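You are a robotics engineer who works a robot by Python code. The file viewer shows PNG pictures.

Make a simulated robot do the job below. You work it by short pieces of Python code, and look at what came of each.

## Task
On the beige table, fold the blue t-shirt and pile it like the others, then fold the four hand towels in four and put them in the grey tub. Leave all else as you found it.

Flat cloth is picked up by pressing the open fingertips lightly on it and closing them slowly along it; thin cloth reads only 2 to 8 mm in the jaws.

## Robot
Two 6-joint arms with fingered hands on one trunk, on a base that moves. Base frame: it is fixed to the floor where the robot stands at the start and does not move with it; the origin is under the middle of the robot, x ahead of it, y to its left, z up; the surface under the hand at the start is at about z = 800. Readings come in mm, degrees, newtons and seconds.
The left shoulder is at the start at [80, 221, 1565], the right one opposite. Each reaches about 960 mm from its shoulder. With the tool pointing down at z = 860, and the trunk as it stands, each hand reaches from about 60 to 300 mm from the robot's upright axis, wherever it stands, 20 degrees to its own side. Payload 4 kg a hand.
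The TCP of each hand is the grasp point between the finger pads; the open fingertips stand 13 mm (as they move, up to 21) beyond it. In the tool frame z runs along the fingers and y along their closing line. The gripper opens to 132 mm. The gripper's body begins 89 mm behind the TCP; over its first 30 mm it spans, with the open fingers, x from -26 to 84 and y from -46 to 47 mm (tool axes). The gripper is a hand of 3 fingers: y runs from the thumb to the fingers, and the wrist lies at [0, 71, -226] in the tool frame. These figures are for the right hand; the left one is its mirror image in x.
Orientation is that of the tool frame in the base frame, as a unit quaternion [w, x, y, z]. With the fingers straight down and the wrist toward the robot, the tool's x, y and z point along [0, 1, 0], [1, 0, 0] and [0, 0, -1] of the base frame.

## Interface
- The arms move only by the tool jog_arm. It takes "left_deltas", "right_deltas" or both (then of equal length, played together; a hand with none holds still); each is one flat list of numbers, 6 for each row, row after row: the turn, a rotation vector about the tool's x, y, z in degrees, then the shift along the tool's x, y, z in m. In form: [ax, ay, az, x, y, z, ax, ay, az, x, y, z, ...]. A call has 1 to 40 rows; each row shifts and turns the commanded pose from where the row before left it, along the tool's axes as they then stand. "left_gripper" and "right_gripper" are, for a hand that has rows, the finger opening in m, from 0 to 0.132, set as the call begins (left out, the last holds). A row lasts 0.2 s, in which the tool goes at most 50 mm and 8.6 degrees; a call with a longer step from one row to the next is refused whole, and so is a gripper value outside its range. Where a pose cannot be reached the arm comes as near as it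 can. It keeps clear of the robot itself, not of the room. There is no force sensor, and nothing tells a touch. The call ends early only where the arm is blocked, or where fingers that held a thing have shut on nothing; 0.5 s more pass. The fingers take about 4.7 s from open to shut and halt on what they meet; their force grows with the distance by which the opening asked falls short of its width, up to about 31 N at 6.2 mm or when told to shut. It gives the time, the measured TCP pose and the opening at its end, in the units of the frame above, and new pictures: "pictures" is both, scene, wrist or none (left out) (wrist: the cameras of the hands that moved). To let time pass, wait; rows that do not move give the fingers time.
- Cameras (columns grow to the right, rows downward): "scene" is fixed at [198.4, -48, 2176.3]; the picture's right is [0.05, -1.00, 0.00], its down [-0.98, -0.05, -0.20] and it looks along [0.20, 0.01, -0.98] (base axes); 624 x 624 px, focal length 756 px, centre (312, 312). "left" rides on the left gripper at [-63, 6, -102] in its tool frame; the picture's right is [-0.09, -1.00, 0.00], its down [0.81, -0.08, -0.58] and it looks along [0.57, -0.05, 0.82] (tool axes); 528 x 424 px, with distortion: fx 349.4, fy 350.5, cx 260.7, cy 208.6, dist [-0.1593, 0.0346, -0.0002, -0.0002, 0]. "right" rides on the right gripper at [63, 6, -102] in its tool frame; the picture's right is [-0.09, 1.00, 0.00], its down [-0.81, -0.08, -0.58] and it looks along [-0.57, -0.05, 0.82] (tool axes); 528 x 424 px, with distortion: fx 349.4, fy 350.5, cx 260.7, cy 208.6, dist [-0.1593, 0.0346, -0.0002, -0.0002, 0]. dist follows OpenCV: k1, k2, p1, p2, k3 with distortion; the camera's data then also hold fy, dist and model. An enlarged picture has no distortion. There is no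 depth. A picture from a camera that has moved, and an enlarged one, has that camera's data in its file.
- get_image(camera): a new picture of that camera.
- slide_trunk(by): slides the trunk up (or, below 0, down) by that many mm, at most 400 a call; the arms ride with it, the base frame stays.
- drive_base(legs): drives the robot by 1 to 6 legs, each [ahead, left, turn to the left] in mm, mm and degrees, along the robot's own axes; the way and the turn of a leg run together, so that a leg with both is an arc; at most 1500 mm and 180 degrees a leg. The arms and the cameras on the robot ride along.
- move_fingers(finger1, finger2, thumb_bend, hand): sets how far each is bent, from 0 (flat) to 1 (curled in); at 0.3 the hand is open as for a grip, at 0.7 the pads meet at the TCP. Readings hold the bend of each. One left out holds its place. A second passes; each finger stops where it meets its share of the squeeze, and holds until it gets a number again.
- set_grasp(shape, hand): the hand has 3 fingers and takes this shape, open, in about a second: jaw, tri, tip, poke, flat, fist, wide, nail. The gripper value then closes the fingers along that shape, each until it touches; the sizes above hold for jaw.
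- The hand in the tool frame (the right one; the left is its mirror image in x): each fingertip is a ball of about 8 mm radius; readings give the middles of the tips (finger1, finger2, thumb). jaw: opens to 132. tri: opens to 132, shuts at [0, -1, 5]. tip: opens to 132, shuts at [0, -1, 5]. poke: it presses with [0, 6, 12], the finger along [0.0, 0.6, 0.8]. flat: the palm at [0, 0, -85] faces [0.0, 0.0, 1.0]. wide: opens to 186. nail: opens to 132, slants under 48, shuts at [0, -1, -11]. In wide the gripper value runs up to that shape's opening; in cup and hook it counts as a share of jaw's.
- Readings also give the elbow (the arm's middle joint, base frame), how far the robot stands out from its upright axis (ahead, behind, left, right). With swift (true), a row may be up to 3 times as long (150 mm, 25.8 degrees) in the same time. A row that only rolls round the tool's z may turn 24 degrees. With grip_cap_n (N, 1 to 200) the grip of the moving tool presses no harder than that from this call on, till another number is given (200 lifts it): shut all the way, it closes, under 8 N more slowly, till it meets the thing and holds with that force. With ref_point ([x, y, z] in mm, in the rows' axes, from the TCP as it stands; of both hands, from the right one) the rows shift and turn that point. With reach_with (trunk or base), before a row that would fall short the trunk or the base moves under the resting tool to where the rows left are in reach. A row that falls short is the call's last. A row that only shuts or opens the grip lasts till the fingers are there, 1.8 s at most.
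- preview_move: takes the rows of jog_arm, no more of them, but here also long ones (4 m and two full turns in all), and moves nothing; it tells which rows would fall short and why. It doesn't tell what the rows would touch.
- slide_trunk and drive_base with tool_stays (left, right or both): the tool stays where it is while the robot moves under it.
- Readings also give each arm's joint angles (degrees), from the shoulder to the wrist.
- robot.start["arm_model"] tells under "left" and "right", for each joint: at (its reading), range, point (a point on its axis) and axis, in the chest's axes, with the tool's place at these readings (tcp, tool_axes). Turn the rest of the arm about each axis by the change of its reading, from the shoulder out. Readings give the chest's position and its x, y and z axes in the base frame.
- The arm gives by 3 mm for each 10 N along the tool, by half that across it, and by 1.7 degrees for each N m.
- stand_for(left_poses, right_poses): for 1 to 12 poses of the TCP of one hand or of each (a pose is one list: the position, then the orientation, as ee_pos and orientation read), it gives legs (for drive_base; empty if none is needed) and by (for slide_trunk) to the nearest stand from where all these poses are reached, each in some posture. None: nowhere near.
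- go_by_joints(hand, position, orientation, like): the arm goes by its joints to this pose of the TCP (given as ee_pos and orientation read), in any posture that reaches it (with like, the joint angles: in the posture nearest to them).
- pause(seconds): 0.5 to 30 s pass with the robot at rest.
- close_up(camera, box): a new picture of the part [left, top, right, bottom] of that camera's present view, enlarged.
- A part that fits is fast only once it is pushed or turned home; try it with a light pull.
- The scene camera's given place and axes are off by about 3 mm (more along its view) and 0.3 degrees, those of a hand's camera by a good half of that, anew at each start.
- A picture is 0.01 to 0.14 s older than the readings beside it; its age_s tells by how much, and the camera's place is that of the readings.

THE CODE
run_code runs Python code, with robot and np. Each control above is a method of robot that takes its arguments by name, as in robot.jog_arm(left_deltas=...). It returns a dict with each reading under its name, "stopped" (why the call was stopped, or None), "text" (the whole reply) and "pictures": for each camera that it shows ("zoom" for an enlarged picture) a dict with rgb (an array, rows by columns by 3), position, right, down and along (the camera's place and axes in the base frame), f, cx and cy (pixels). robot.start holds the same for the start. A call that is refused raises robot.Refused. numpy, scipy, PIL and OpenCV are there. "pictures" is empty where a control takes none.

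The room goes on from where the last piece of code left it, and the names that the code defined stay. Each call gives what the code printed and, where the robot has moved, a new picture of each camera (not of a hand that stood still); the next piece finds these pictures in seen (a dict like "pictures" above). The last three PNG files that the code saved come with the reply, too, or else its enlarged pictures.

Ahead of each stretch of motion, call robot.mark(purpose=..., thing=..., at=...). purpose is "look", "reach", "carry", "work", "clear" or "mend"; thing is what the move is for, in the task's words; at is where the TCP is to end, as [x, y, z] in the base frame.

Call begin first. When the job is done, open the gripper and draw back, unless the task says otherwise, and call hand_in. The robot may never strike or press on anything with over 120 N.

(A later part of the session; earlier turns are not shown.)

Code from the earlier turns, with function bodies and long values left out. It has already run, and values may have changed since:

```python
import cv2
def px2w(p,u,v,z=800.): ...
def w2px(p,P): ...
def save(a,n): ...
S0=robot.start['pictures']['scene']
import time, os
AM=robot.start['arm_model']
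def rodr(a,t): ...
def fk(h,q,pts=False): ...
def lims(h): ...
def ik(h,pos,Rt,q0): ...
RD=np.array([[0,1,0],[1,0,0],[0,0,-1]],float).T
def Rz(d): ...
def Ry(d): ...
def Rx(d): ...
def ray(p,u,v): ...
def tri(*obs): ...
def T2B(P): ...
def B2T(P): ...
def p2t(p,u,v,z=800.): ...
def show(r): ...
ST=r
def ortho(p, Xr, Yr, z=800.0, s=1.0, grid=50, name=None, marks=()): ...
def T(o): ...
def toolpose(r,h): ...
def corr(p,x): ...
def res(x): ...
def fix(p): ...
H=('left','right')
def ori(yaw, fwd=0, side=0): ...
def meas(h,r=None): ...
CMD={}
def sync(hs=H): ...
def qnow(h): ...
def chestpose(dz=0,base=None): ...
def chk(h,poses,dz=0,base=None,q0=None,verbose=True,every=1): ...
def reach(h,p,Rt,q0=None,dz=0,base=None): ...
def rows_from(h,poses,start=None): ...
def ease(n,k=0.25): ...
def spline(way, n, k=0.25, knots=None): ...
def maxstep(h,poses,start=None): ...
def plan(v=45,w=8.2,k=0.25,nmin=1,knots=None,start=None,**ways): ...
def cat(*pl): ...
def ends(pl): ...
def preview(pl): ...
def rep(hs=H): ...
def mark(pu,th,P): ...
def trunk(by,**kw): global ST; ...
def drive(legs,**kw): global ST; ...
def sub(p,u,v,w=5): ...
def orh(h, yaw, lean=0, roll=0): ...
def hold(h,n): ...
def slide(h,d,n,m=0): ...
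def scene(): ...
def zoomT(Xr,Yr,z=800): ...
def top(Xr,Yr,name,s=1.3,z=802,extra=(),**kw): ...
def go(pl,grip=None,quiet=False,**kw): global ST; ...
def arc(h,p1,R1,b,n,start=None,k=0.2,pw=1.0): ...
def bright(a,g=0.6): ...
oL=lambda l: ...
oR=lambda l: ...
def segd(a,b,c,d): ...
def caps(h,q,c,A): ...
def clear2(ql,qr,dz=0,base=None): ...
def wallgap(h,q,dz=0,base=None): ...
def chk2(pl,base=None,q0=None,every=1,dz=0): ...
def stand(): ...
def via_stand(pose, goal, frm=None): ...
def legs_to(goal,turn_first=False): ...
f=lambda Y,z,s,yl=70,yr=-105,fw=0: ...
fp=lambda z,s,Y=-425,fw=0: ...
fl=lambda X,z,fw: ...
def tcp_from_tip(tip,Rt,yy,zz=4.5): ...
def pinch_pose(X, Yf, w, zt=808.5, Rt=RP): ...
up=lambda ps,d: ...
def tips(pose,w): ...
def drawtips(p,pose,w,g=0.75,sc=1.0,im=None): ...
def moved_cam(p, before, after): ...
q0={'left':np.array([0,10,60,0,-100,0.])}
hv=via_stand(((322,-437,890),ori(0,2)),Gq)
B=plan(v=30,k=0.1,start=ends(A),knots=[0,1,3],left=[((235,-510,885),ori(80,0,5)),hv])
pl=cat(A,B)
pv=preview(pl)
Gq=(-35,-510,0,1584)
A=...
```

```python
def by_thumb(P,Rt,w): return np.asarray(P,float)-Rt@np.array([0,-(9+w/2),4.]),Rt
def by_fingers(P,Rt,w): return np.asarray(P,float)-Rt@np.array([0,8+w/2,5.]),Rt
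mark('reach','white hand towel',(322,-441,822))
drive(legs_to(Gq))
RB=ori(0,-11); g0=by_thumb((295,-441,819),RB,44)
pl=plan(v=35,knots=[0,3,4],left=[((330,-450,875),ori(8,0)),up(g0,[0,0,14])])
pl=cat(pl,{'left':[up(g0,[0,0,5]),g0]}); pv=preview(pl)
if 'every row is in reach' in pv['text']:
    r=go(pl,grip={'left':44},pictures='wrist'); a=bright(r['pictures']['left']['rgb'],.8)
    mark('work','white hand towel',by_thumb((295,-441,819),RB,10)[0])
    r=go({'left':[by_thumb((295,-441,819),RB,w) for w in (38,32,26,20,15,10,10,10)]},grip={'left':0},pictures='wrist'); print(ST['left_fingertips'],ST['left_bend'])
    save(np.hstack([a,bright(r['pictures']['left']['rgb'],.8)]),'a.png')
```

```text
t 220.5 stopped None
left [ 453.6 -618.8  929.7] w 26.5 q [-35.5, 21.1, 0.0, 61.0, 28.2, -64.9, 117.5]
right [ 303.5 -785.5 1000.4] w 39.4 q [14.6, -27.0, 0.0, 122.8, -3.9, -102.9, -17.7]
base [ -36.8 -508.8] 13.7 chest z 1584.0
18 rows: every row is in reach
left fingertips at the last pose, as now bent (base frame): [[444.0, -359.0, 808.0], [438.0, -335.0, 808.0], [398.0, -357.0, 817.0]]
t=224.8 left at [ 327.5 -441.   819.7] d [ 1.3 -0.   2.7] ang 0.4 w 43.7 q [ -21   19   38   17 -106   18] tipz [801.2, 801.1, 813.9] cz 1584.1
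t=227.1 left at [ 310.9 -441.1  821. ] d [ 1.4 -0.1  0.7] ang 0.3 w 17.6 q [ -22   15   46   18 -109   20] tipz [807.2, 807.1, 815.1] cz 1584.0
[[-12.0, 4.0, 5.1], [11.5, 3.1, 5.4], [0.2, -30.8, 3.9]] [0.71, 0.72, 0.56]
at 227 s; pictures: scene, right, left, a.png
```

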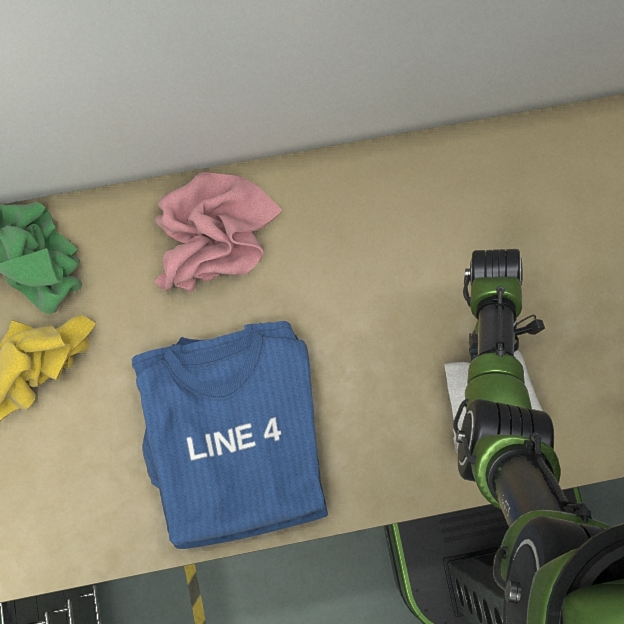

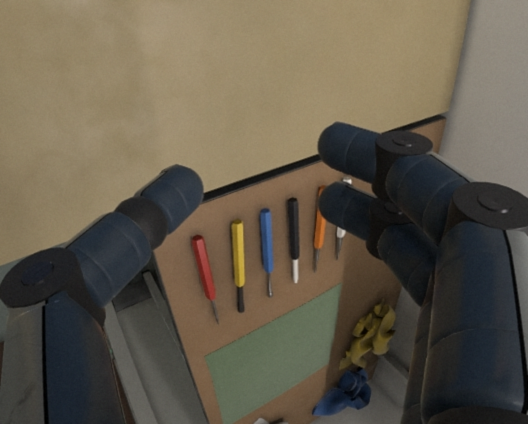

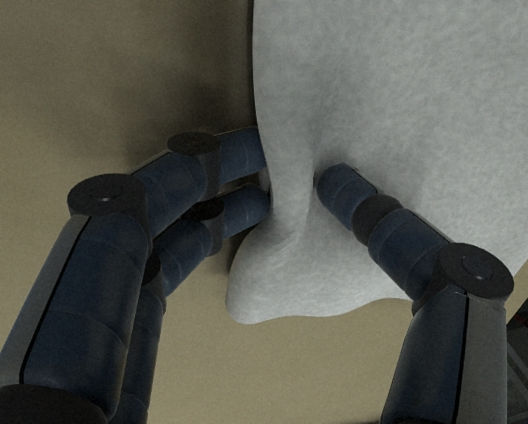

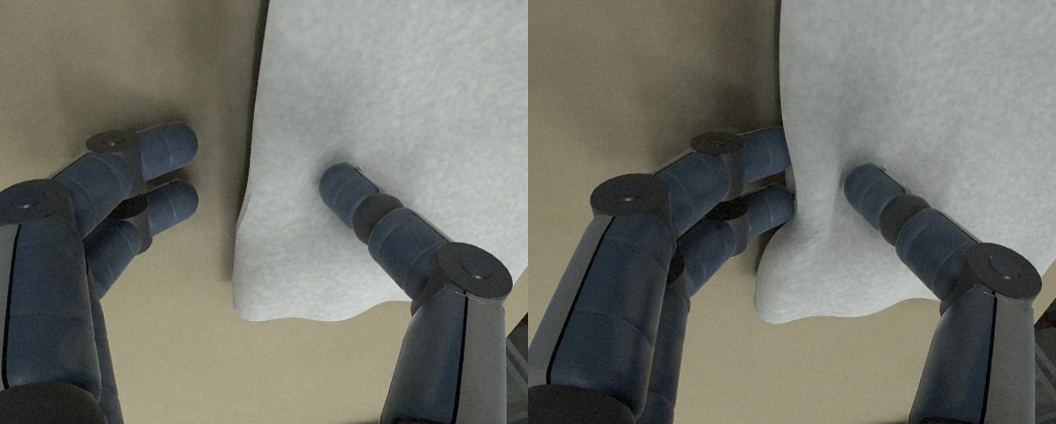

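```python
pl=plan(v=25,left=[((330,-441,900),ori(0,10)),((365,-441,990),ori(0,30)),((385,-420,1090),ori(0,48))])
pv=preview(pl)
mark('carry','white hand towel',(385,-420,1090))
if 'every row is in reach' in pv['text']:
    r=go(pl,pictures='wrist'); print(ST['left_fingertips'],ST['left_bend']); time.sleep(.7)
    zz=zoomT((280,560),(-620,-320)); save(cv2.resize(zz['rgb'],None,fx=1.4,fy=1.4),'a.png')
```

```text
16 rows: every row is in reach
left fingertips at the last pose, as now bent (base frame): [[473.0, -330.0, 1086.0], [470.0, -306.0, 1085.0], [459.0, -321.0, 1073.0]]
t=231.7 left at [ 385.2 -419.2 1090.6] d [0.2 0.8 0.6] ang 0.1 w 8.6 q [ -30  -17  127   -4 -103   29] tipz [1078.4, 1078.0, 1068.0] cz 1584.0
[[-11.6, -2.9, 3.0], [11.3, -2.8, 3.7], [0.0, -18.4, 1.4]] [0.74, 0.74, 0.61]
at 233 s; pictures: scene, left, a.png
```

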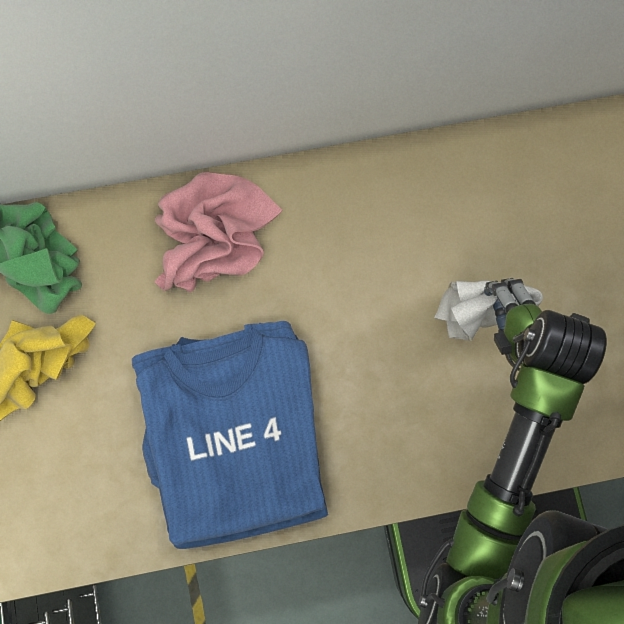

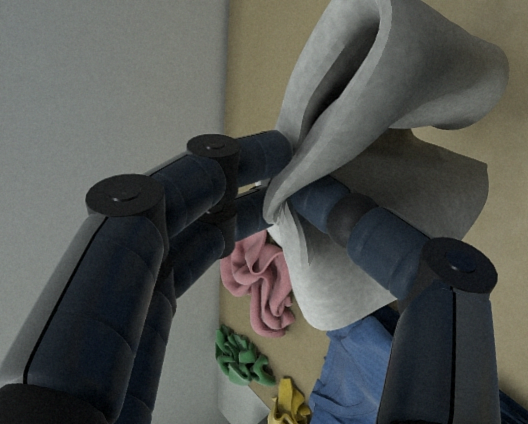

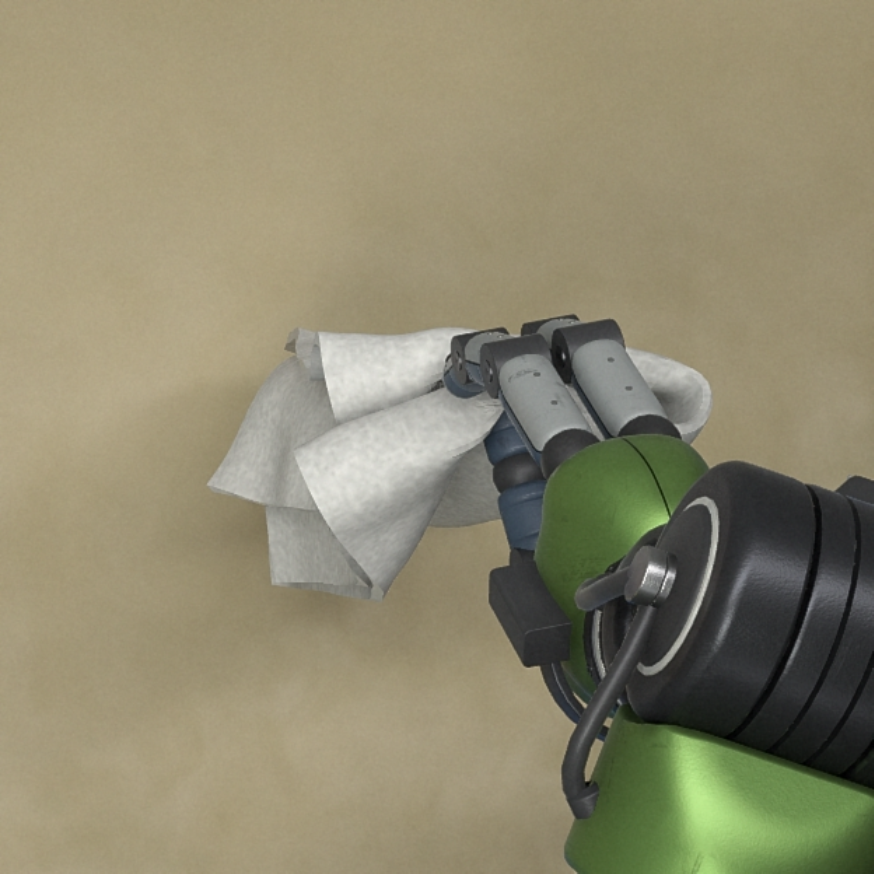

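```python
pl=plan(v=30,left=[((300,-400,1010),ori(0,38))])
pv=preview(pl)
mark('mend','white hand towel',(300,-400,1010))
r=go(pl,pictures='wrist',grip_cap_n=7,grip={'left':0}); print(ST['left_fingertips'],ST['left_bend']); time.sleep(.7)
zz=zoomT((200,480),(-560,-280)); save(cv2.resize(zz['rgb'],None,fx=1.4,fy=1.4),'a.png')
```

```text
5 rows: every row is in reach
left fingertips at the last pose, as now bent (base frame): [[388.0, -330.0, 1006.0], [383.0, -306.0, 1005.0], [372.0, -321.0, 998.0]]
t=236.8 left at [ 300.3 -399.3 1009.9] d [ 0.3  0.7 -0.1] ang 0.1 w 8.2 q [-32 -27 123   1 -98  32] tipz [996.2, 997.6, 986.5] cz 1584.0
[[-11.9, -3.1, 4.8], [11.7, -1.7, 4.1], [0.1, -21.2, 2.9]] [0.74, 0.74, 0.61]
at 238 s; pictures: scene, left, a.png
```

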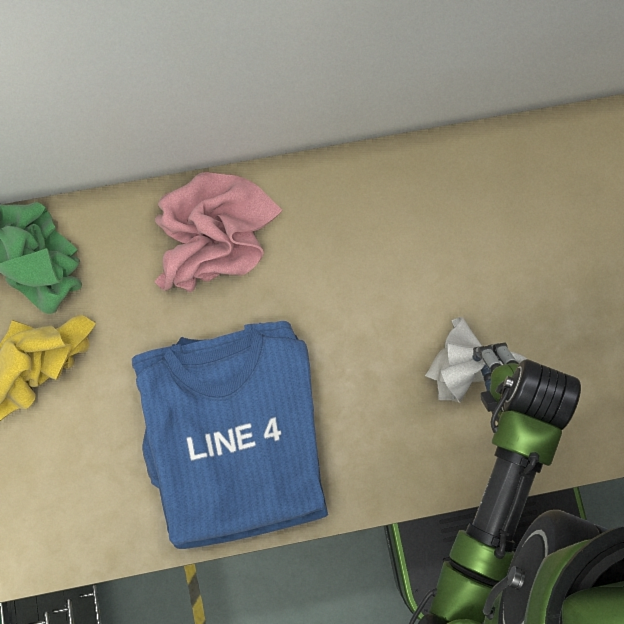

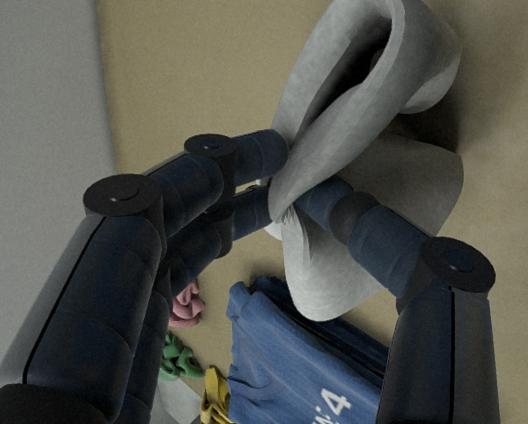

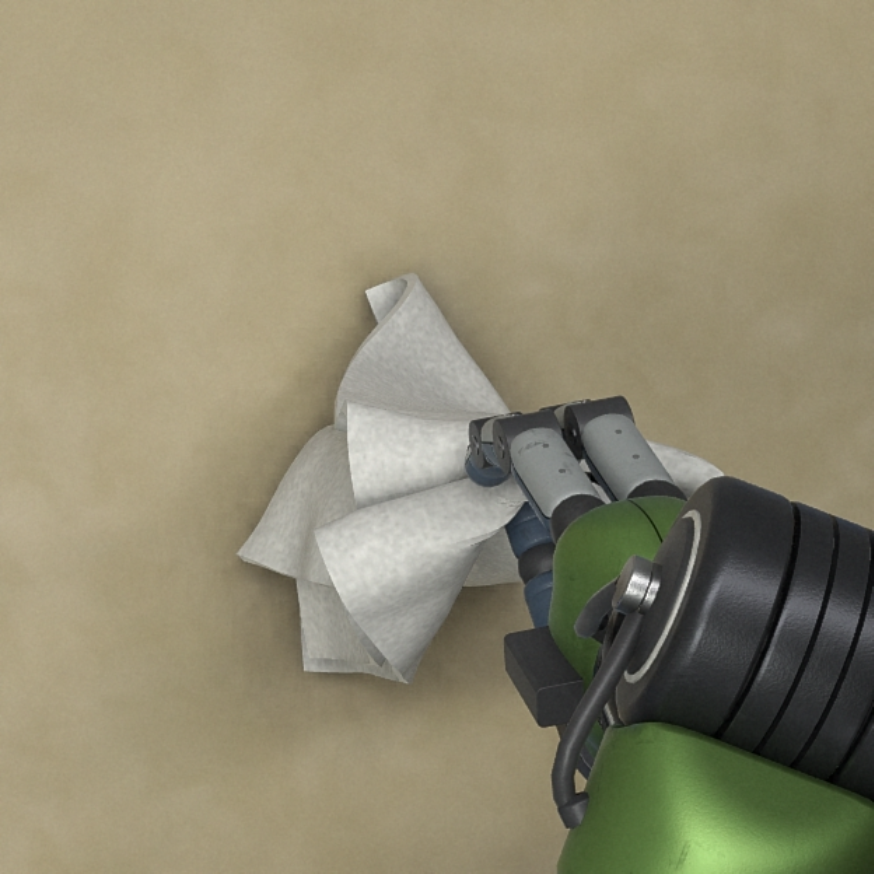

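```python
pl=plan(v=26,left=[((290,-400,1035),ori(0,40)),((335,-400,990),ori(0,32)),((410,-400,905),ori(0,20)),((490,-400,836),ori(0,10))])
pv=preview(pl)
mark('mend','white hand towel',(490,-400,836))
if 'every row is in reach' in pv['text']:
    r=go(pl,pictures='wrist'); print(ST['left_bend'])
    top((230,560),(-580,-250),'a.png',s=2.8,z=815)
```

```text
18 rows: every row is in reach
left fingertips at the last pose, as now bent (base frame): [[573.0, -286.0, 832.0], [567.0, -262.0, 831.0], [551.0, -278.0, 829.0]]
t=242.0 left at [ 491.1 -400.1  836.6] d [ 1.1 -0.1  0.6] ang 0.2 w 7.4 q [-13  29  32   6 -90  11] tipz [823.3, 824.3, 821.0] cz 1584.0
[0.74, 0.74, 0.61]
at 242 s; pictures: scene, left, a.png
```

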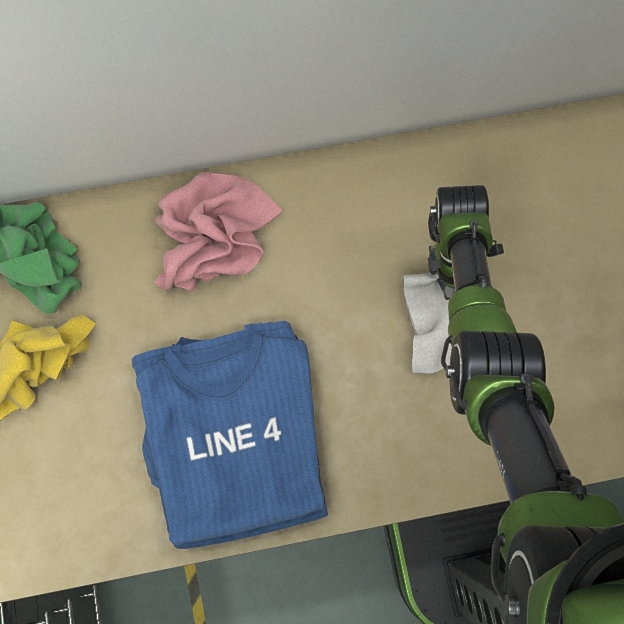

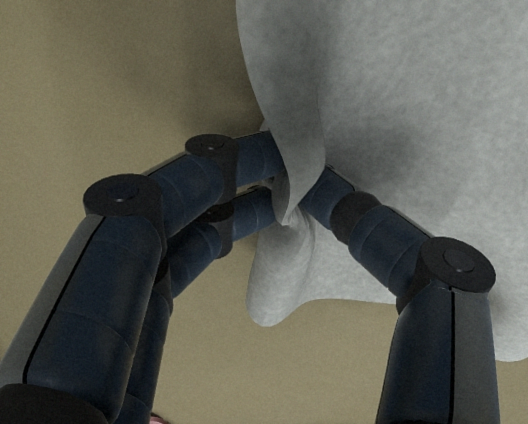

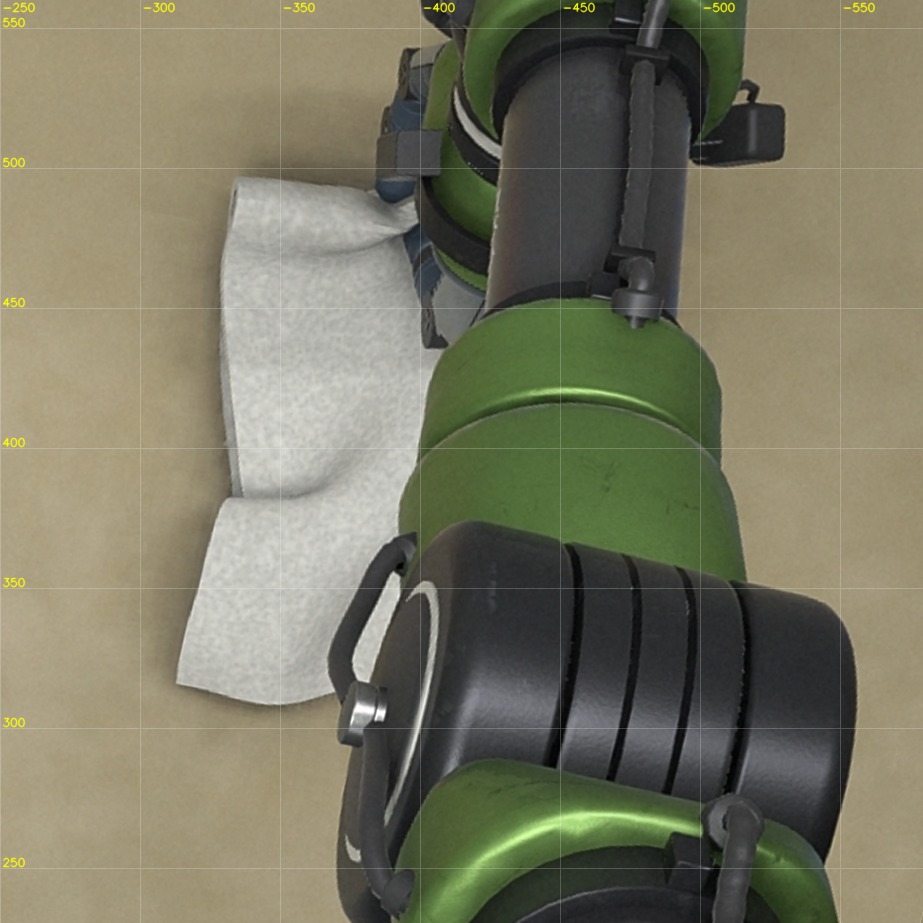

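```python
mark('clear','white hand towel',(330,-230,960))
A={'left':[(np.array([491,-400,836.]),ori(0,10)),(np.array([492,-400,837.]),ori(0,9)),(np.array([493,-400,839.]),ori(0,8)),(np.array([494,-400,848.]),ori(0,8))]}
B=plan(v=40,k=0.15,start=ends(A),knots=[0,1,4],left=[((490,-390,895),ori(0,12)),((330,-210,960),ori(0,28))])
pl=cat(A,B); pv=preview(pl)
if 'every row is in reach' in pv['text']:
    r=go(pl,grip={'left':32},pictures='wrist',grip_cap_n=200)
    top((230,560),(-580,-250),'a.png',s=2.8,z=815)
```

```text
18 rows: every row is in reach
left fingertips at the last pose, as now bent (base frame): [[373.0, -138.0, 955.0], [368.0, -114.0, 955.0], [354.0, -130.0, 947.0]]
t=246.3 left at [ 331.2 -209.6  960.6] d [1.2 0.4 0.6] ang 0.3 w 32.4 q [  18  -19  111   -4 -104  -19] tipz [959.9, 958.6, 937.1] cz 1584.0
at 246 s; pictures: scene, left, a.png
```

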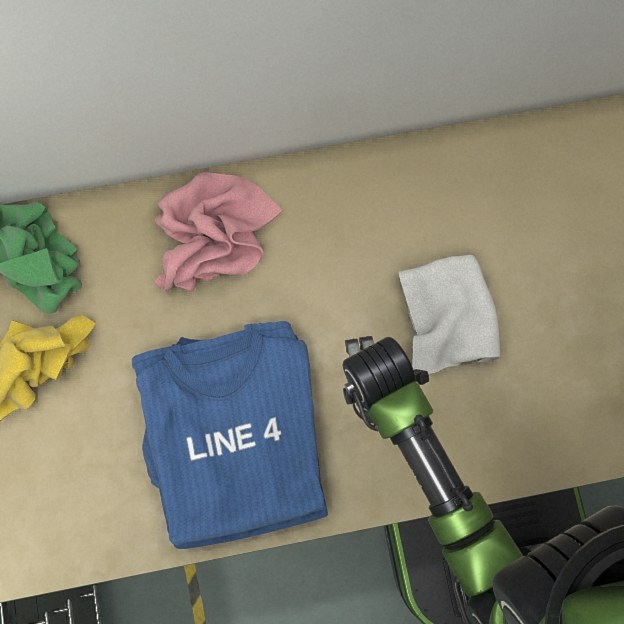

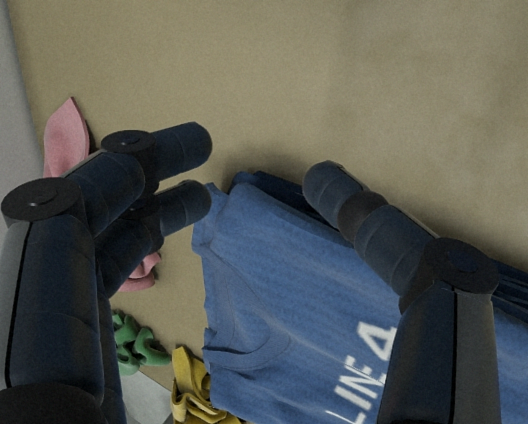

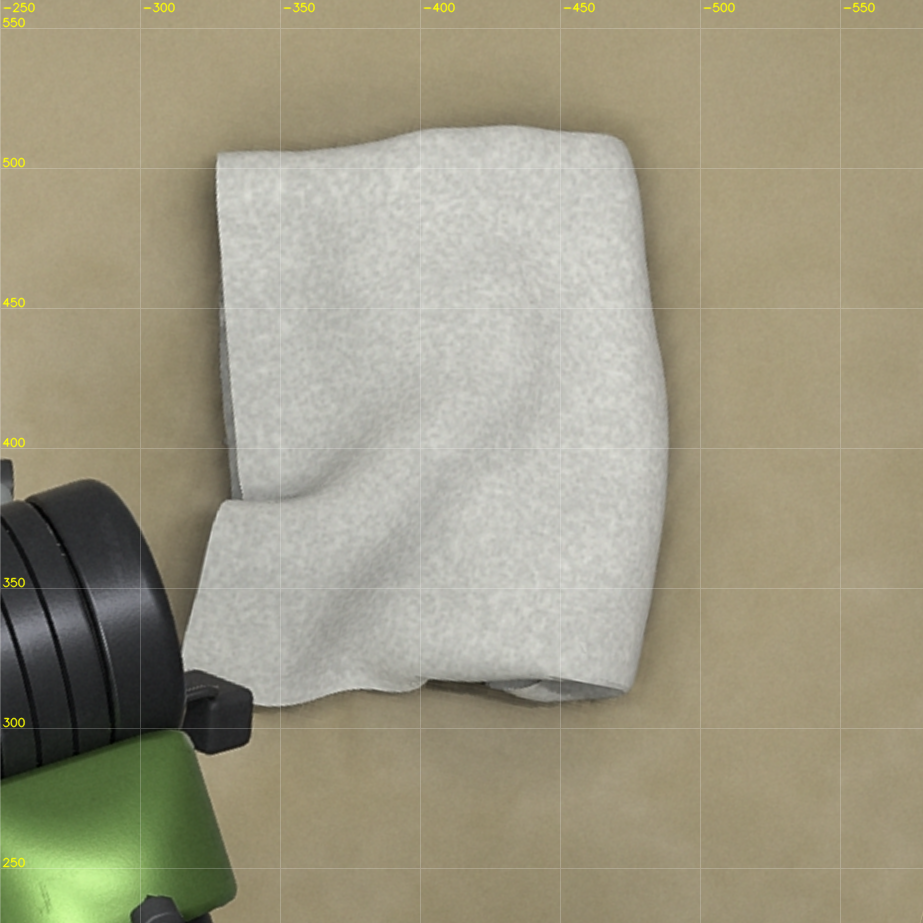

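```python
def pair(c,yaw,d,lean=0,out=8,dyaw=0,dz=0):
    # two hands side by side across the direction `yaw` (fingers point along yaw); out: bodies lean apart
    M=Rz(yaw); c=np.asarray(c,float)
    return {'left':(c+M@[0,d/2,dz],M@Ry(-lean)@Rx(-out)@Rz(dyaw)@RD),'right':(c+M@[0,-d/2,-dz],M@Ry(-lean)@Rx(out)@Rz(-dyaw)@RD)}
s=stand()
for d,out in ((156,0),(156,5),(156,8),(156,12),(156,16),(140,14),(140,20)):
    pp=pair((s[0]+480,s[1],1000),0,d,40,out)
    pl=plan(left=[pp['left']],right=[pp['right']])
    n=len(pl['left']); r=robot.preview_move(**{h+'_deltas':rows_from(h,pl[h]) for h in H})
    q={h:reach(h,*pp[h],qnow(h))[0] for h in H}
    print(d,out,'gap %.0f'%clear2(q['left'],q['right']),r['text'].split('left fingertips')[0][:260])
```

```text
156 0 gap -20 every row is in reach

156 5 gap -1 every row is in reach

156 8 gap 11 every row is in reach

156 12 gap 28 every row is in reach

156 16 gap 45 every row is in reach

140 14 gap 20 every row is in reach

140 20 gap 46 every row is in reach
at 246 s; pictures: scene
```

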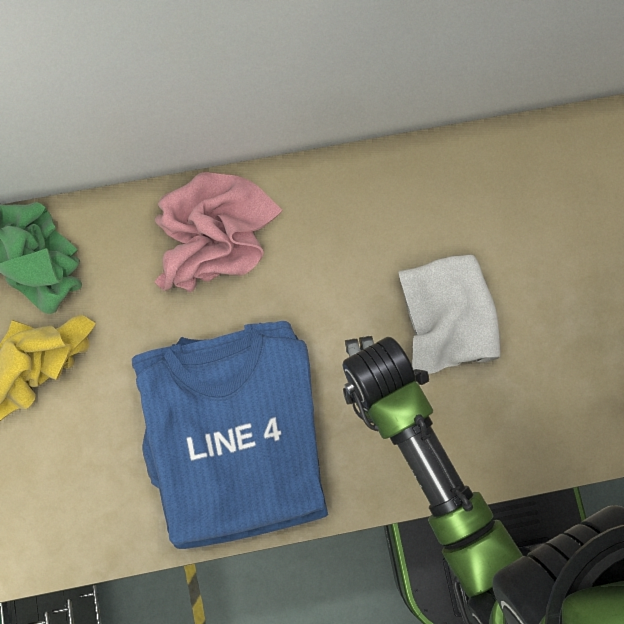

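```python
def margin(h,q):
    L=lims(h); m=np.minimum(q-L[:,0],L[:,1]-q); m[2]=min(q[2]-12,147-q[2]); return m.min()
def seedfor(h,p,Rt,base):
    c,A=chestpose(0,base); d=A.T@(np.asarray(p)-c)-np.array(AM[h]['point'][1]); a=np.degrees(np.arctan2(d[1],d[0]))
    y=A.T@Rt[:,1]; z=A.T@Rt[:,2]; v=y-z*0; ry=np.degrees(np.arctan2(*( (np.cross(A.T@Rt[:,0],[0,0,1]))[[1,0]] )))-a; ry=(ry+180)%360-180
    sg=1 if h=='left' else -1
    return np.array([sg*a,15,70,sg*35*np.sin(np.radians(ry)),-85,sg*np.clip(ry,-160,160)])
def score(seq,base):
    worst=999; gap=999; Q=[]
    for pp in seq:
        q={}
        for h in pp:
            q[h],e=reach(h,*pp[h],seedfor(h,*pp[h],base),base=base); worst=min(worst,margin(h,q[h])-e)
        if len(q)==2: gap=min(gap,clear2(q['left'],q['right'],base=base))
        Q.append(q)
    return worst,gap,Q
far=[pair((404,Y,z),90,156,l,10) for Y,z,l in ((780,1070,66),(800,955,62),(698,835,42))]
near=[pair((404,Y,z),90,156,l,10) for Y,z,l in ((650,1070,50),(675,955,42),(565,835,5))]
t0=time.time()
for b in ((-25,25,50),(-40,25,60),(-55,45,70),(-70,80,80)):
    print(b,[(cz,round(score(far,b+(cz,))[0]),round(score(near,b+(cz,))[0]),round(score(near,b+(cz,))[1])) for cz in (1260,1320,1380,1440)])
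print(time.time()-t0)
```

```text
(-25, 25, 50) [(1260, -51, -69, 14), (1320, -63, -55, 16), (1380, -79, -73, 12), (1440, -100, -93, 11)]
(-40, 25, 60) [(1260, -22, -40, 10), (1320, -34, -30, 13), (1380, -50, -48, 17), (1440, -73, -69, 14)]
(-55, 45, 70) [(1260, 16, -66, 28), (1320, 13, -38, 20), (1380, -18, -17, 20), (1440, -44, -41, 20)]
(-70, 80, 80) [(1260, -4, -98, 46), (1320, -20, -69, 27), (1380, -41, -39, 20), (1440, -67, -62, 20)]
7.583399295806885
at 246 s; pictures: none, as the robot has not moved
```

```python
def detail(seq,base):
    for pp in seq:
        q={}; o=''
        for h in pp:
            q[h],e=reach(h,*pp[h],seedfor(h,*pp[h],base),base=base); c,A=chestpose(0,base); P=fk(h,q[h],True)[2]
            o+=f"{np.round(pp[h][0]).astype(int).tolist()} e{e:.0f} {q[h].round().astype(int).tolist()} elb{(c+A@P[2]).round().astype(int).tolist()} | "
        print(o,'gap %.0f'%clear2(q['left'],q['right'],base=base) if len(q)==2 else '')
for b in ((-55,45,70,1320),(-45,60,72,1340)):
    print(b); detail(far+near+[pair((404,590,835),90,156,18,10),pair((404,620,835),90,156,28,10)],b)
# column size from the first picture
for z in (280,320): print([px2w(fix(S0),u,v,z).round() for u,v in ((228,572),(336,577),(186,600),(379,600))])
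```

```text
(-55, 45, 70, 1320)
[326, 780, 1070] e0 [-32, 56, 55, -15, -88, 41] elb[25, 399, 1140] | [482, 780, 1070] e0 [11, 54, 58, 20, -93, -35] elb[349, 322, 1132] |  gap 20
[326, 800, 955] e0 [-30, 60, 30, -12, -70, 44] elb[26, 416, 1164] | [482, 800, 955] e0 [10, 60, 29, 18, -75, -40] elb[351, 341, 1165] |  gap 20
[326, 698, 835] e0 [-32, 55, 25, 4, -74, 45] elb[26, 398, 1139] | [482, 698, 835] e0 [11, 51, 33, 7, -87, -39] elb[346, 314, 1117] |  gap 20
[326, 650, 1070] e0 [-38, 50, 73, -4, -112, 49] elb[28, 362, 1109] | [482, 650, 1070] e38 [16, 45, 78, 15, -115, -36] elb[350, 281, 1083] |  gap 35
[326, 675, 955] e0 [-34, 49, 57, 3, -100, 48] elb[14, 378, 1106] | [482, 675, 955] e0 [12, 47, 62, 8, -112, -36] elb[341, 296, 1091] |  gap 20
[326, 565, 835] e0 [-31, 59, 21, 32, -96, 46] elb[30, 409, 1160] | [482, 565, 835] e3 [11, 58, 22, -12, -115, -36] elb[354, 335, 1156] |  gap 21
[326, 590, 835] e0 [-33, 50, 39, 23, -96, 49] elb[14, 383, 1110] | [482, 590, 835] e1 [12, 47, 45, -6, -115, -38] elb[340, 298, 1094] |  gap 20
[326, 620, 835] e0 [-34, 48, 42, 15, -91, 48] elb[11, 376, 1100] | [482, 620, 835] e0 [13, 45, 49, 0, -108, -38] elb[336, 288, 1080] |  gap 20
(-45, 60, 72, 1340)
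[326, 780, 1070] e0 [-34, 53, 57, -15, -88, 42] elb[23, 401, 1143] | [482, 780, 1070] e0 [14, 48, 66, 20, -96, -35] elb[350, 327, 1119] |  gap 20
[326, 800, 955] e0 [-32, 56, 33, -12, -69, 44] elb[25, 418, 1165] | [482, 800, 955] e0 [12, 51, 43, 18, -80, -39] elb[349, 340, 1135] |  gap 20
[326, 698, 835] e0 [-34, 53, 26, 4, -72, 45] elb[26, 401, 1148] | [482, 698, 835] e0 [14, 44, 43, 7, -90, -38] elb[342, 312, 1099] |  gap 20
[326, 650, 1070] e0 [-40, 47, 76, -4, -111, 49] elb[25, 363, 1114] | [482, 650, 1070] e42 [18, 39, 85, 15, -115, -36] elb[346, 281, 1073] |  gap 35
[326, 675, 955] e0 [-36, 47, 59, 3, -99, 48] elb[12, 379, 1112] | [482, 675, 955] e0 [15, 41, 69, 8, -113, -37] elb[340, 299, 1084] |  gap 20
[326, 565, 835] e0 [-33, 56, 23, 32, -96, 46] elb[30, 411, 1164] | [482, 565, 835] e14 [13, 55, 25, -12, -115, -37] elb[359, 347, 1155] |  gap 28
[326, 590, 835] e0 [-35, 48, 40, 23, -95, 49] elb[14, 385, 1118] | [482, 590, 835] e7 [14, 42, 50, -6, -115, -39] elb[340, 303, 1088] |  gap 23
[326, 620, 835] e0 [-36, 46, 42, 15, -90, 48] elb[11, 378, 1109] | [482, 620, 835] e0 [15, 39, 56, 0, -109, -39] elb[334, 289, 1073] |  gap 20
[array([-49., 130., 280.]), array([ -49., -128.,  280.]), array([-117.,  225.,  280.]), array([ -96., -233.,  280.])]
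[array([-44., 126., 320.]), array([ -43., -127.,  320.]), array([-110.,  219.,  320.]), array([ -90., -229.,  320.])]
at 246 s; pictures: none, as the robot has not moved
```

```python
pk=[pair((411,-462,z),-90,153,l,10) for z,l in ((860,0),(818,-8))]+[pair((411,-445,818),-90,153,-8,10),pair((411,-470,950),-90,153,25,10)]
for b in ((-20,-200,-40),(-10,-250,-35),(-20,-150,-45),(-35,-150,-55),(0,-300,-25)):
    print(b,[(cz,[round(x) for x in score(pk,b+(cz,))[:2]]) for cz in (1480,1530,1584)])
for b in ((-62,90,70),(-62,70,72)):
    near=[pair((404,Y,z),90,156,l,10) for Y,z,l in ((700,1070,58),(695,955,48),(580,835,18))]
    print(b,[(cz,round(score(far,b+(cz,))[0]),round(score(near,b+(cz,))[0]),round(score(near,b+(cz,))[1])) for cz in (1320,1360,1400,1440)])
```

```text
(-20, -200, -40) [(1480, [-22, 10]), (1530, [-44, 10]), (1584, [-73, 8])]
(-10, -250, -35) [(1480, [-27, 15]), (1530, [-29, 9]), (1584, [-59, 10])]
(-20, -150, -45) [(1480, [-32, 10]), (1530, [-57, 11]), (1584, [-86, 11])]
(-35, -150, -55) [(1480, [-25, 12]), (1530, [-38, 9]), (1584, [-68, 9])]
(0, -300, -25) [(1480, [-26, 17]), (1530, [-26, 8]), (1584, [-56, 11])]
(-62, 90, 70) [(1320, 15, -32, 20), (1360, 17, -5, 20), (1400, -10, 6, 20), (1440, -28, -8, 20)]
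(-62, 70, 72) [(1320, 15, -25, 20), (1360, -9, 0, 20), (1400, -25, -5, 20), (1440, -43, -22, 20)]
at 246 s; pictures: none, as the robot has not moved
```

```python
def pair2(c,yaw,d,lean,out,yl,yr):
    M=Rz(yaw); c=np.asarray(c,float)
    return {'left':(c+M@[0,d/2,0],M@Ry(-lean)@Rx(-out)@Rz(yl)@RD),'right':(c+M@[0,-d/2,0],M@Ry(-lean)@Rx(out)@Rz(yr)@RD)}
for lean,yl,yr in ((-6,0,0),(0,0,0),(-6,-20,0),(-6,-20,-15)):
    pk=[pair2((411,-462,z),-90,153,l,10,yl,yr) for z,l in ((850,lean+4),(818,lean))]+[pair2((411,-470,950),-90,153,28,10,yl,yr)]
    print(lean,yl,yr)
    for b in ((10,-260,-30),(5,-230,-40),(-10,-220,-50),(10,-320,-30)):
        print('  ',b,[(cz,[round(x) for x in score(pk,b+(cz,))[:2]]) for cz in (1480,1520,1560)])
detail([pair2((411,-462,818),-90,153,-6,10,0,0)],(5,-230,-40,1520))
```

```text
-6 0 0
   (10, -260, -30) [(1480, [-19, 17]), (1520, [-18, 10]), (1560, [-40, 11])]
   (5, -230, -40) [(1480, [-23, 17]), (1520, [-10, 13]), (1560, [-32, 10])]
   (-10, -220, -50) [(1480, [-26, 17]), (1520, [0, 17]), (1560, [-19, 10])]
   (10, -320, -30) [(1480, [-24, 17]), (1520, [1, 17]), (1560, [-13, 11])]
0 0 0
   (10, -260, -30) [(1480, [-19, 17]), (1520, [-3, 15]), (1560, [-25, 9])]
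   (5, -230, -40) [(1480, [-23, 17]), (1520, [1, 17]), (1560, [-17, 10])]
   (-10, -220, -50) [(1480, [-26, 17]), (1520, [0, 17]), (1560, [-4, 15])]
   (10, -320, -30) [(1480, [-24, 17]), (1520, [1, 17]), (1560, [7, 17])]
-6 -20 0
   (10, -260, -30) [(1480, [5, 23]), (1520, [-5, 23]), (1560, [-28, 23])]
   (5, -230, -40) [(1480, [3, 23]), (1520, [10, 23]), (1560, [-20, 23])]
   (-10, -220, -50) [(1480, [1, 23]), (1520, [8, 23]), (1560, [-7, 23])]
   (10, -320, -30) [(1480, [3, 18]), (1520, [9, 23]), (1560, [0, 23])]
-6 -20 -15
   (10, -260, -30) [(1480, [5, 35]), (1520, [-5, 35]), (1560, [-28, 35])]
   (5, -230, -40) [(1480, [3, 35]), (1520, [10, 35]), (1560, [-20, 35])]
   (-10, -220, -50) [(1480, [1, 35]), (1520, [8, 35]), (1560, [-7, 35])]
   (10, -320, -30) [(1480, [3, 18]), (1520, [9, 30]), (1560, [0, 28])]
[488, -462, 818] e10 [-14, 42, 12, -18, -97, -34] elb[371, -339, 1269] | [334, -462, 818] e0 [-24, 4, 72, 47, -85, 63] elb[-16, -468, 1149] |  gap 13
at 246 s; pictures: none, as the robot has not moved
```

```python
def hand_R(h,yaw,tilt,off,lean0=0,out=10):
    return Rz(yaw)@Ry(-tilt)@Rz(off)@Ry(-lean0)@Rx(-out if h=='left' else out)@RD
OFF={'left':-18,'right':-14}; L0_=-6
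def grips(c,yaw,d,tilt):
    M=Rz(yaw); c=np.asarray(c,float)
    return {h:(c+M@[0,(d/2 if h=='left' else -d/2),0],hand_R(h,yaw,tilt,OFF[h],L0_)) for h in H}
G2=(10,-320,-30,1520)
gp=grips((411,-464,821.5),-90,152,0)
for h in H: print([np.round(t-[0,0,8],1).tolist() for t in tips(gp[h],50)])
detail([gp,grips((411,-470,950),-90,152,34)],G2)
far=[grips((404,Y,z),90,152,l+6) for Y,z,l in ((780,1070,66),(800,955,62),(698,835,42))]
near=[grips((404,Y,z),90,152,l+6) for Y,z,l in ((700,1070,58),(695,955,48),(580,835,18))]
detail(far,(-62,90,70,1360)); detail(near,(-62,90,70,1400))
```

```text
[[487.5, -497.9, 803.1], [464.9, -491.0, 807.2], [496.9, -431.2, 813.1]]
[[339.4, -498.6, 807.2], [316.6, -492.5, 803.1], [344.0, -431.0, 813.1]]
[487, -464, 822] e0 [-22, 26, 41, -32, -102, -56] elb[311, -327, 1201] | [335, -464, 822] e0 [-31, -9, 87, 48, -63, 85] elb[-52, -552, 1144] |  gap 24
[487, -470, 950] e0 [-11, 4, 98, -14, -106, -72] elb[237, -210, 1149] | [335, -470, 950] e0 [-54, -7, 108, 2, -81, 119] elb[-40, -555, 1143] |  gap 16
[328, 780, 1070] e0 [-37, 56, 49, -24, -95, 35] elb[35, 422, 1181] | [480, 780, 1070] e0 [16, 46, 64, 30, -97, -29] elb[346, 331, 1130] |  gap 24
[328, 800, 955] e6 [-34, 65, 12, -21, -70, 42] elb[49, 447, 1240] | [480, 800, 955] e0 [14, 51, 38, 28, -81, -37] elb[350, 350, 1154] |  gap 28
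[328, 698, 835] e15 [-37, 59, 12, -4, -74, 39] elb[44, 427, 1202] | [480, 698, 835] e0 [16, 45, 38, 16, -90, -34] elb[344, 323, 1121] |  gap 36
[328, 700, 1070] e0 [-41, 49, 60, -18, -104, 38] elb[26, 389, 1181] | [480, 700, 1070] e0 [19, 38, 77, 27, -109, -28] elb[336, 290, 1127] |  gap 24
[328, 695, 955] e0 [-39, 51, 40, -9, -92, 40] elb[27, 403, 1194] | [480, 695, 955] e0 [17, 38, 61, 20, -102, -32] elb[332, 297, 1130] |  gap 24
[328, 580, 835] e13 [-38, 57, 12, 16, -85, 35] elb[45, 416, 1231] | [480, 580, 835] e0 [18, 39, 45, 2, -111, -30] elb[336, 300, 1135] |  gap 36
at 246 s; pictures: none, as the robot has not moved
```

```python
gp=grips((412,-464,821.5),-90,150,0)
mark('mend','white hand towel',gp['left'][0])
drive(legs_to(G2)); trunk(-64)
hv=grips((412,-462,862),-90,150,5)
pl=plan(knots=[0,1,2],left=[((485,-350,900),hand_R('left',-55,18,-10,0,5)),hv['left']],right=[((260,-580,915),hand_R('right',-60,20,-8,0,5)),hv['right']])
pv=preview(pl); chk2(pl,every=4)
if 'every row is in reach' in pv['text']:
    r=go(pl,grip={'left':50,'right':50},pictures='wrist')
    save(np.hstack([drawtips(r['pictures'][h],gp[h],50) for h in H]),'a.png')
```

```text
t 248.8 stopped None
left [ 480.7 -251.5  959.9] w 32.4 q [17.7, -18.9, 0.0, 111.2, -3.7, -103.7, -18.4]
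right [ 163.2 -732.  1000.8] w 39.4 q [14.5, -26.9, 0.0, 122.7, -3.9, -103.0, -17.6]
base [  10.9 -319.8] -17.0 chest z 1584.0
None
t=250.1 left at [ 480.6 -252.7  896.9] d [0. 0. 0.] ang 0.0 w 32.4 q [  18  -19  111   -4 -104  -18] tipz [896.2, 894.9, 873.5] cz 1519.7
t=250.1 right at [ 162.4 -733.   937.1] d [0. 0. 0.] ang 0.0 w 39.4 q [  15  -27  123   -4 -103  -18] tipz [939.6, 940.2, 910.3] cz 1519.7
14 rows: every row is in reach
left fingertips at the last pose, as now bent (base frame): [[567.0, -358.0, 857.0], [591.0, -360.0, 854.0], [583.0, -309.0, 858.0]]
right fingertips at the last pose, as now bent (base frame): [[449.0, -398.0, 858.0], [425.0, -397.0, 853.0], [437.0, -340.0, 858.0]]
0 [481, -259, 897] e0 [16, -18, 110, -4, -105, -19] wall268 | [169, -722, 937] e0 [11, -26, 122, -2, -105, -11] wall586 gap 276
4 [484, -316, 900] e0 [6, -10, 105, -10, -112, -32] wall238 | [230, -626, 925] e0 [-15, -22, 118, 14, -105, 39] wall510 gap 241
7 [485, -367, 899] e1 [-3, -2, 96, -16, -115, -44] wall219 | [274, -558, 909] e0 [-26, -16, 111, 25, -96, 68] wall449 gap 145
8 [486, -385, 895] e3 [-7, 2, 91, -19, -115, -48] wall216 | [288, -537, 902] e0 [-28, -14, 108, 28, -91, 75] wall432 gap 117
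9 [486, -404, 888] e1 [-10, 5, 86, -23, -115, -52] wall213 | [301, -517, 893] e0 [-30, -13, 105, 31, -86, 81] wall418 gap 90
12 [487, -454, 866] e0 [-19, 16, 66, -30, -110, -62] wall218 | [333, -469, 866] e0 [-35, -10, 97, 38, -69, 93] wall387 gap 29
13 [487, -462, 862] e0 [-20, 18, 63, -31, -109, -63] wall220 | [337, -462, 862] e0 [-35, -9, 95, 39, -66, 95] wall384 gap 22
t=253.5 left at [ 486.2 -461.7  861.5] d [-0.8  0.3 -0.5] ang 0.1 w 50.3 q [ -20   17   64  -32 -110  -63] tipz [849.0, 845.8, 850.2] cz 1519.7
t=253.5 right at [ 336.9 -461.4  861.3] d [-0.1  0.6 -0.7] ang 0.2 w 49.1 q [-36 -10  96  39 -66  95] tipz [850.0, 845.0, 849.8] cz 1519.7
at 254 s; pictures: scene, right, left, a.png
```

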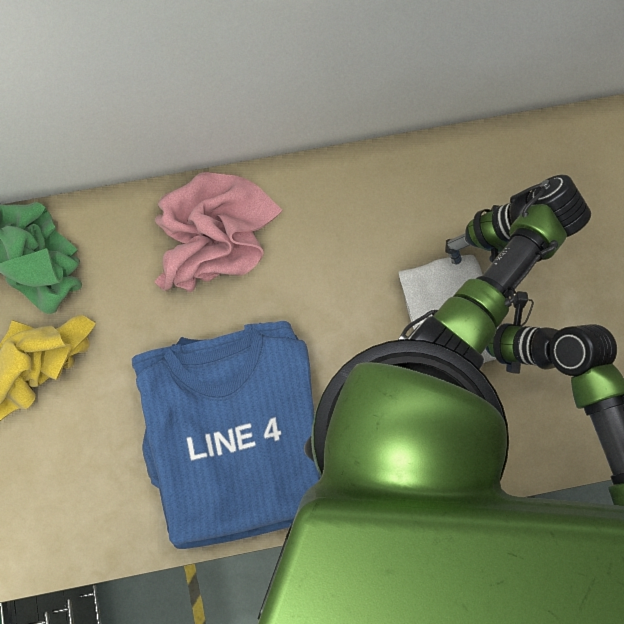

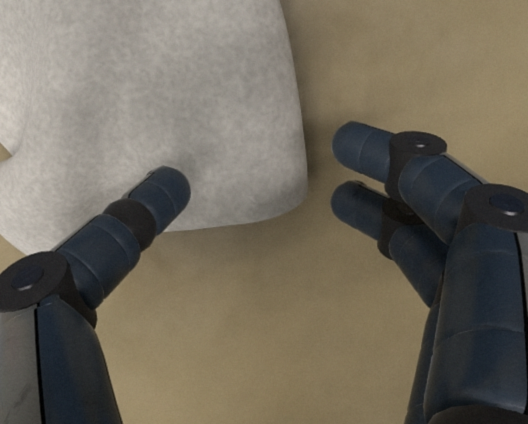

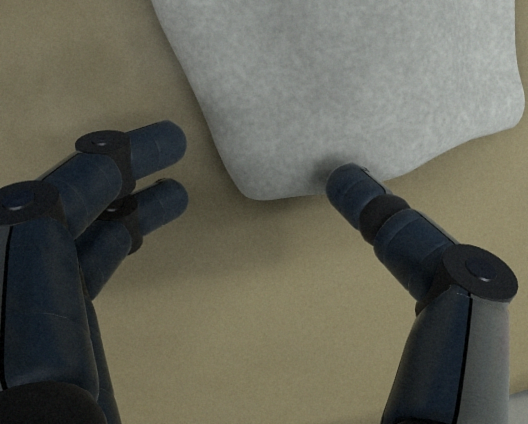

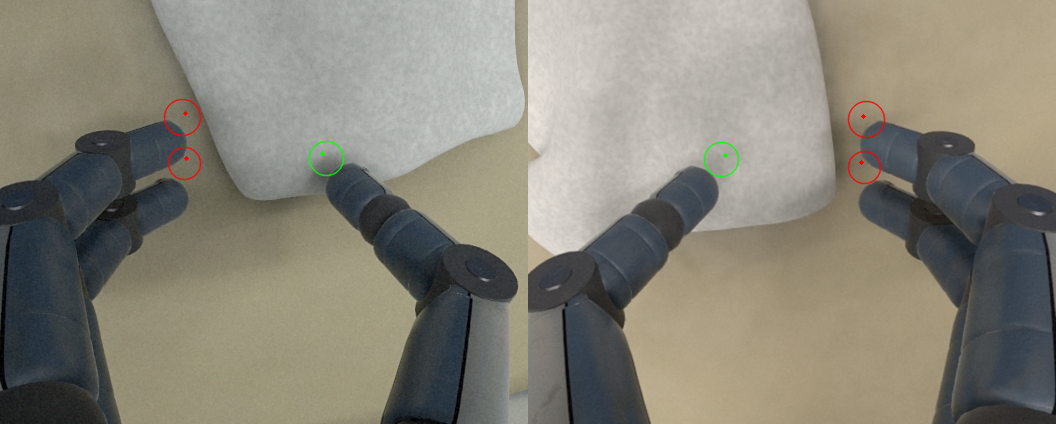

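```python
pl=plan(v=13,left=[up(gp['left'],[0,0,10]),gp['left']],right=[up(gp['right'],[0,0,10]),gp['right']])
r=go(pl,pictures='wrist'); a=np.hstack([bright(r['pictures'][h]['rgb'],.8) for h in H])
mark('work','white hand towel',gp['left'][0])
r=go({h:slide(h,-CMD[h][1][:,1]*[8,8,0],7,3) for h in H},grip={'left':0,'right':0},pictures='wrist')
save(np.vstack([a,np.hstack([bright(r['pictures'][h]['rgb'],.8) for h in H])]),'a.png')
for h in H: print(ST[h+'_fingertips'],ST[h+'_bend'])
```

```text
t=255.0 left at [ 486.5 -464.1  821. ] d [-0.5 -0.1 -0.5] ang 0.2 w 50.3 q [ -22   25   44  -32 -104  -56] tipz [806.0, 802.4, 812.6] cz 1519.8
t=255.0 right at [ 337.7 -463.8  822.7] d [0.7 0.2 1.2] ang 0.4 w 49.5 q [-32  -8  87  48 -63  85] tipz [808.2, 803.7, 814.3] cz 1519.8
t=257.6 left at [ 488.6 -456.8  821.2] d [-0.9 -0.4 -0.3] ang 0.2 w 5.1 q [ -21   24   46  -32 -104  -57] tipz [808.4, 803.4, 810.1] cz 1519.7
t=257.6 right at [ 339.3 -455.6  823. ] d [0.4 0.7 1.5] ang 0.4 w 12.9 q [-33  -8  87  48 -62  86] tipz [814.3, 809.2, 815.3] cz 1519.7
[[-11.3, 11.5, 5.7], [12.1, 7.3, 7.1], [0.2, -19.3, 5.2]] [0.68, 0.7, 0.65]
[[11.7, -1.0, 3.0], [-12.4, 0.5, 3.6], [-0.5, -21.2, 2.0]] [0.74, 0.73, 0.6]
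at 258 s; pictures: scene, right, left, a.png
```

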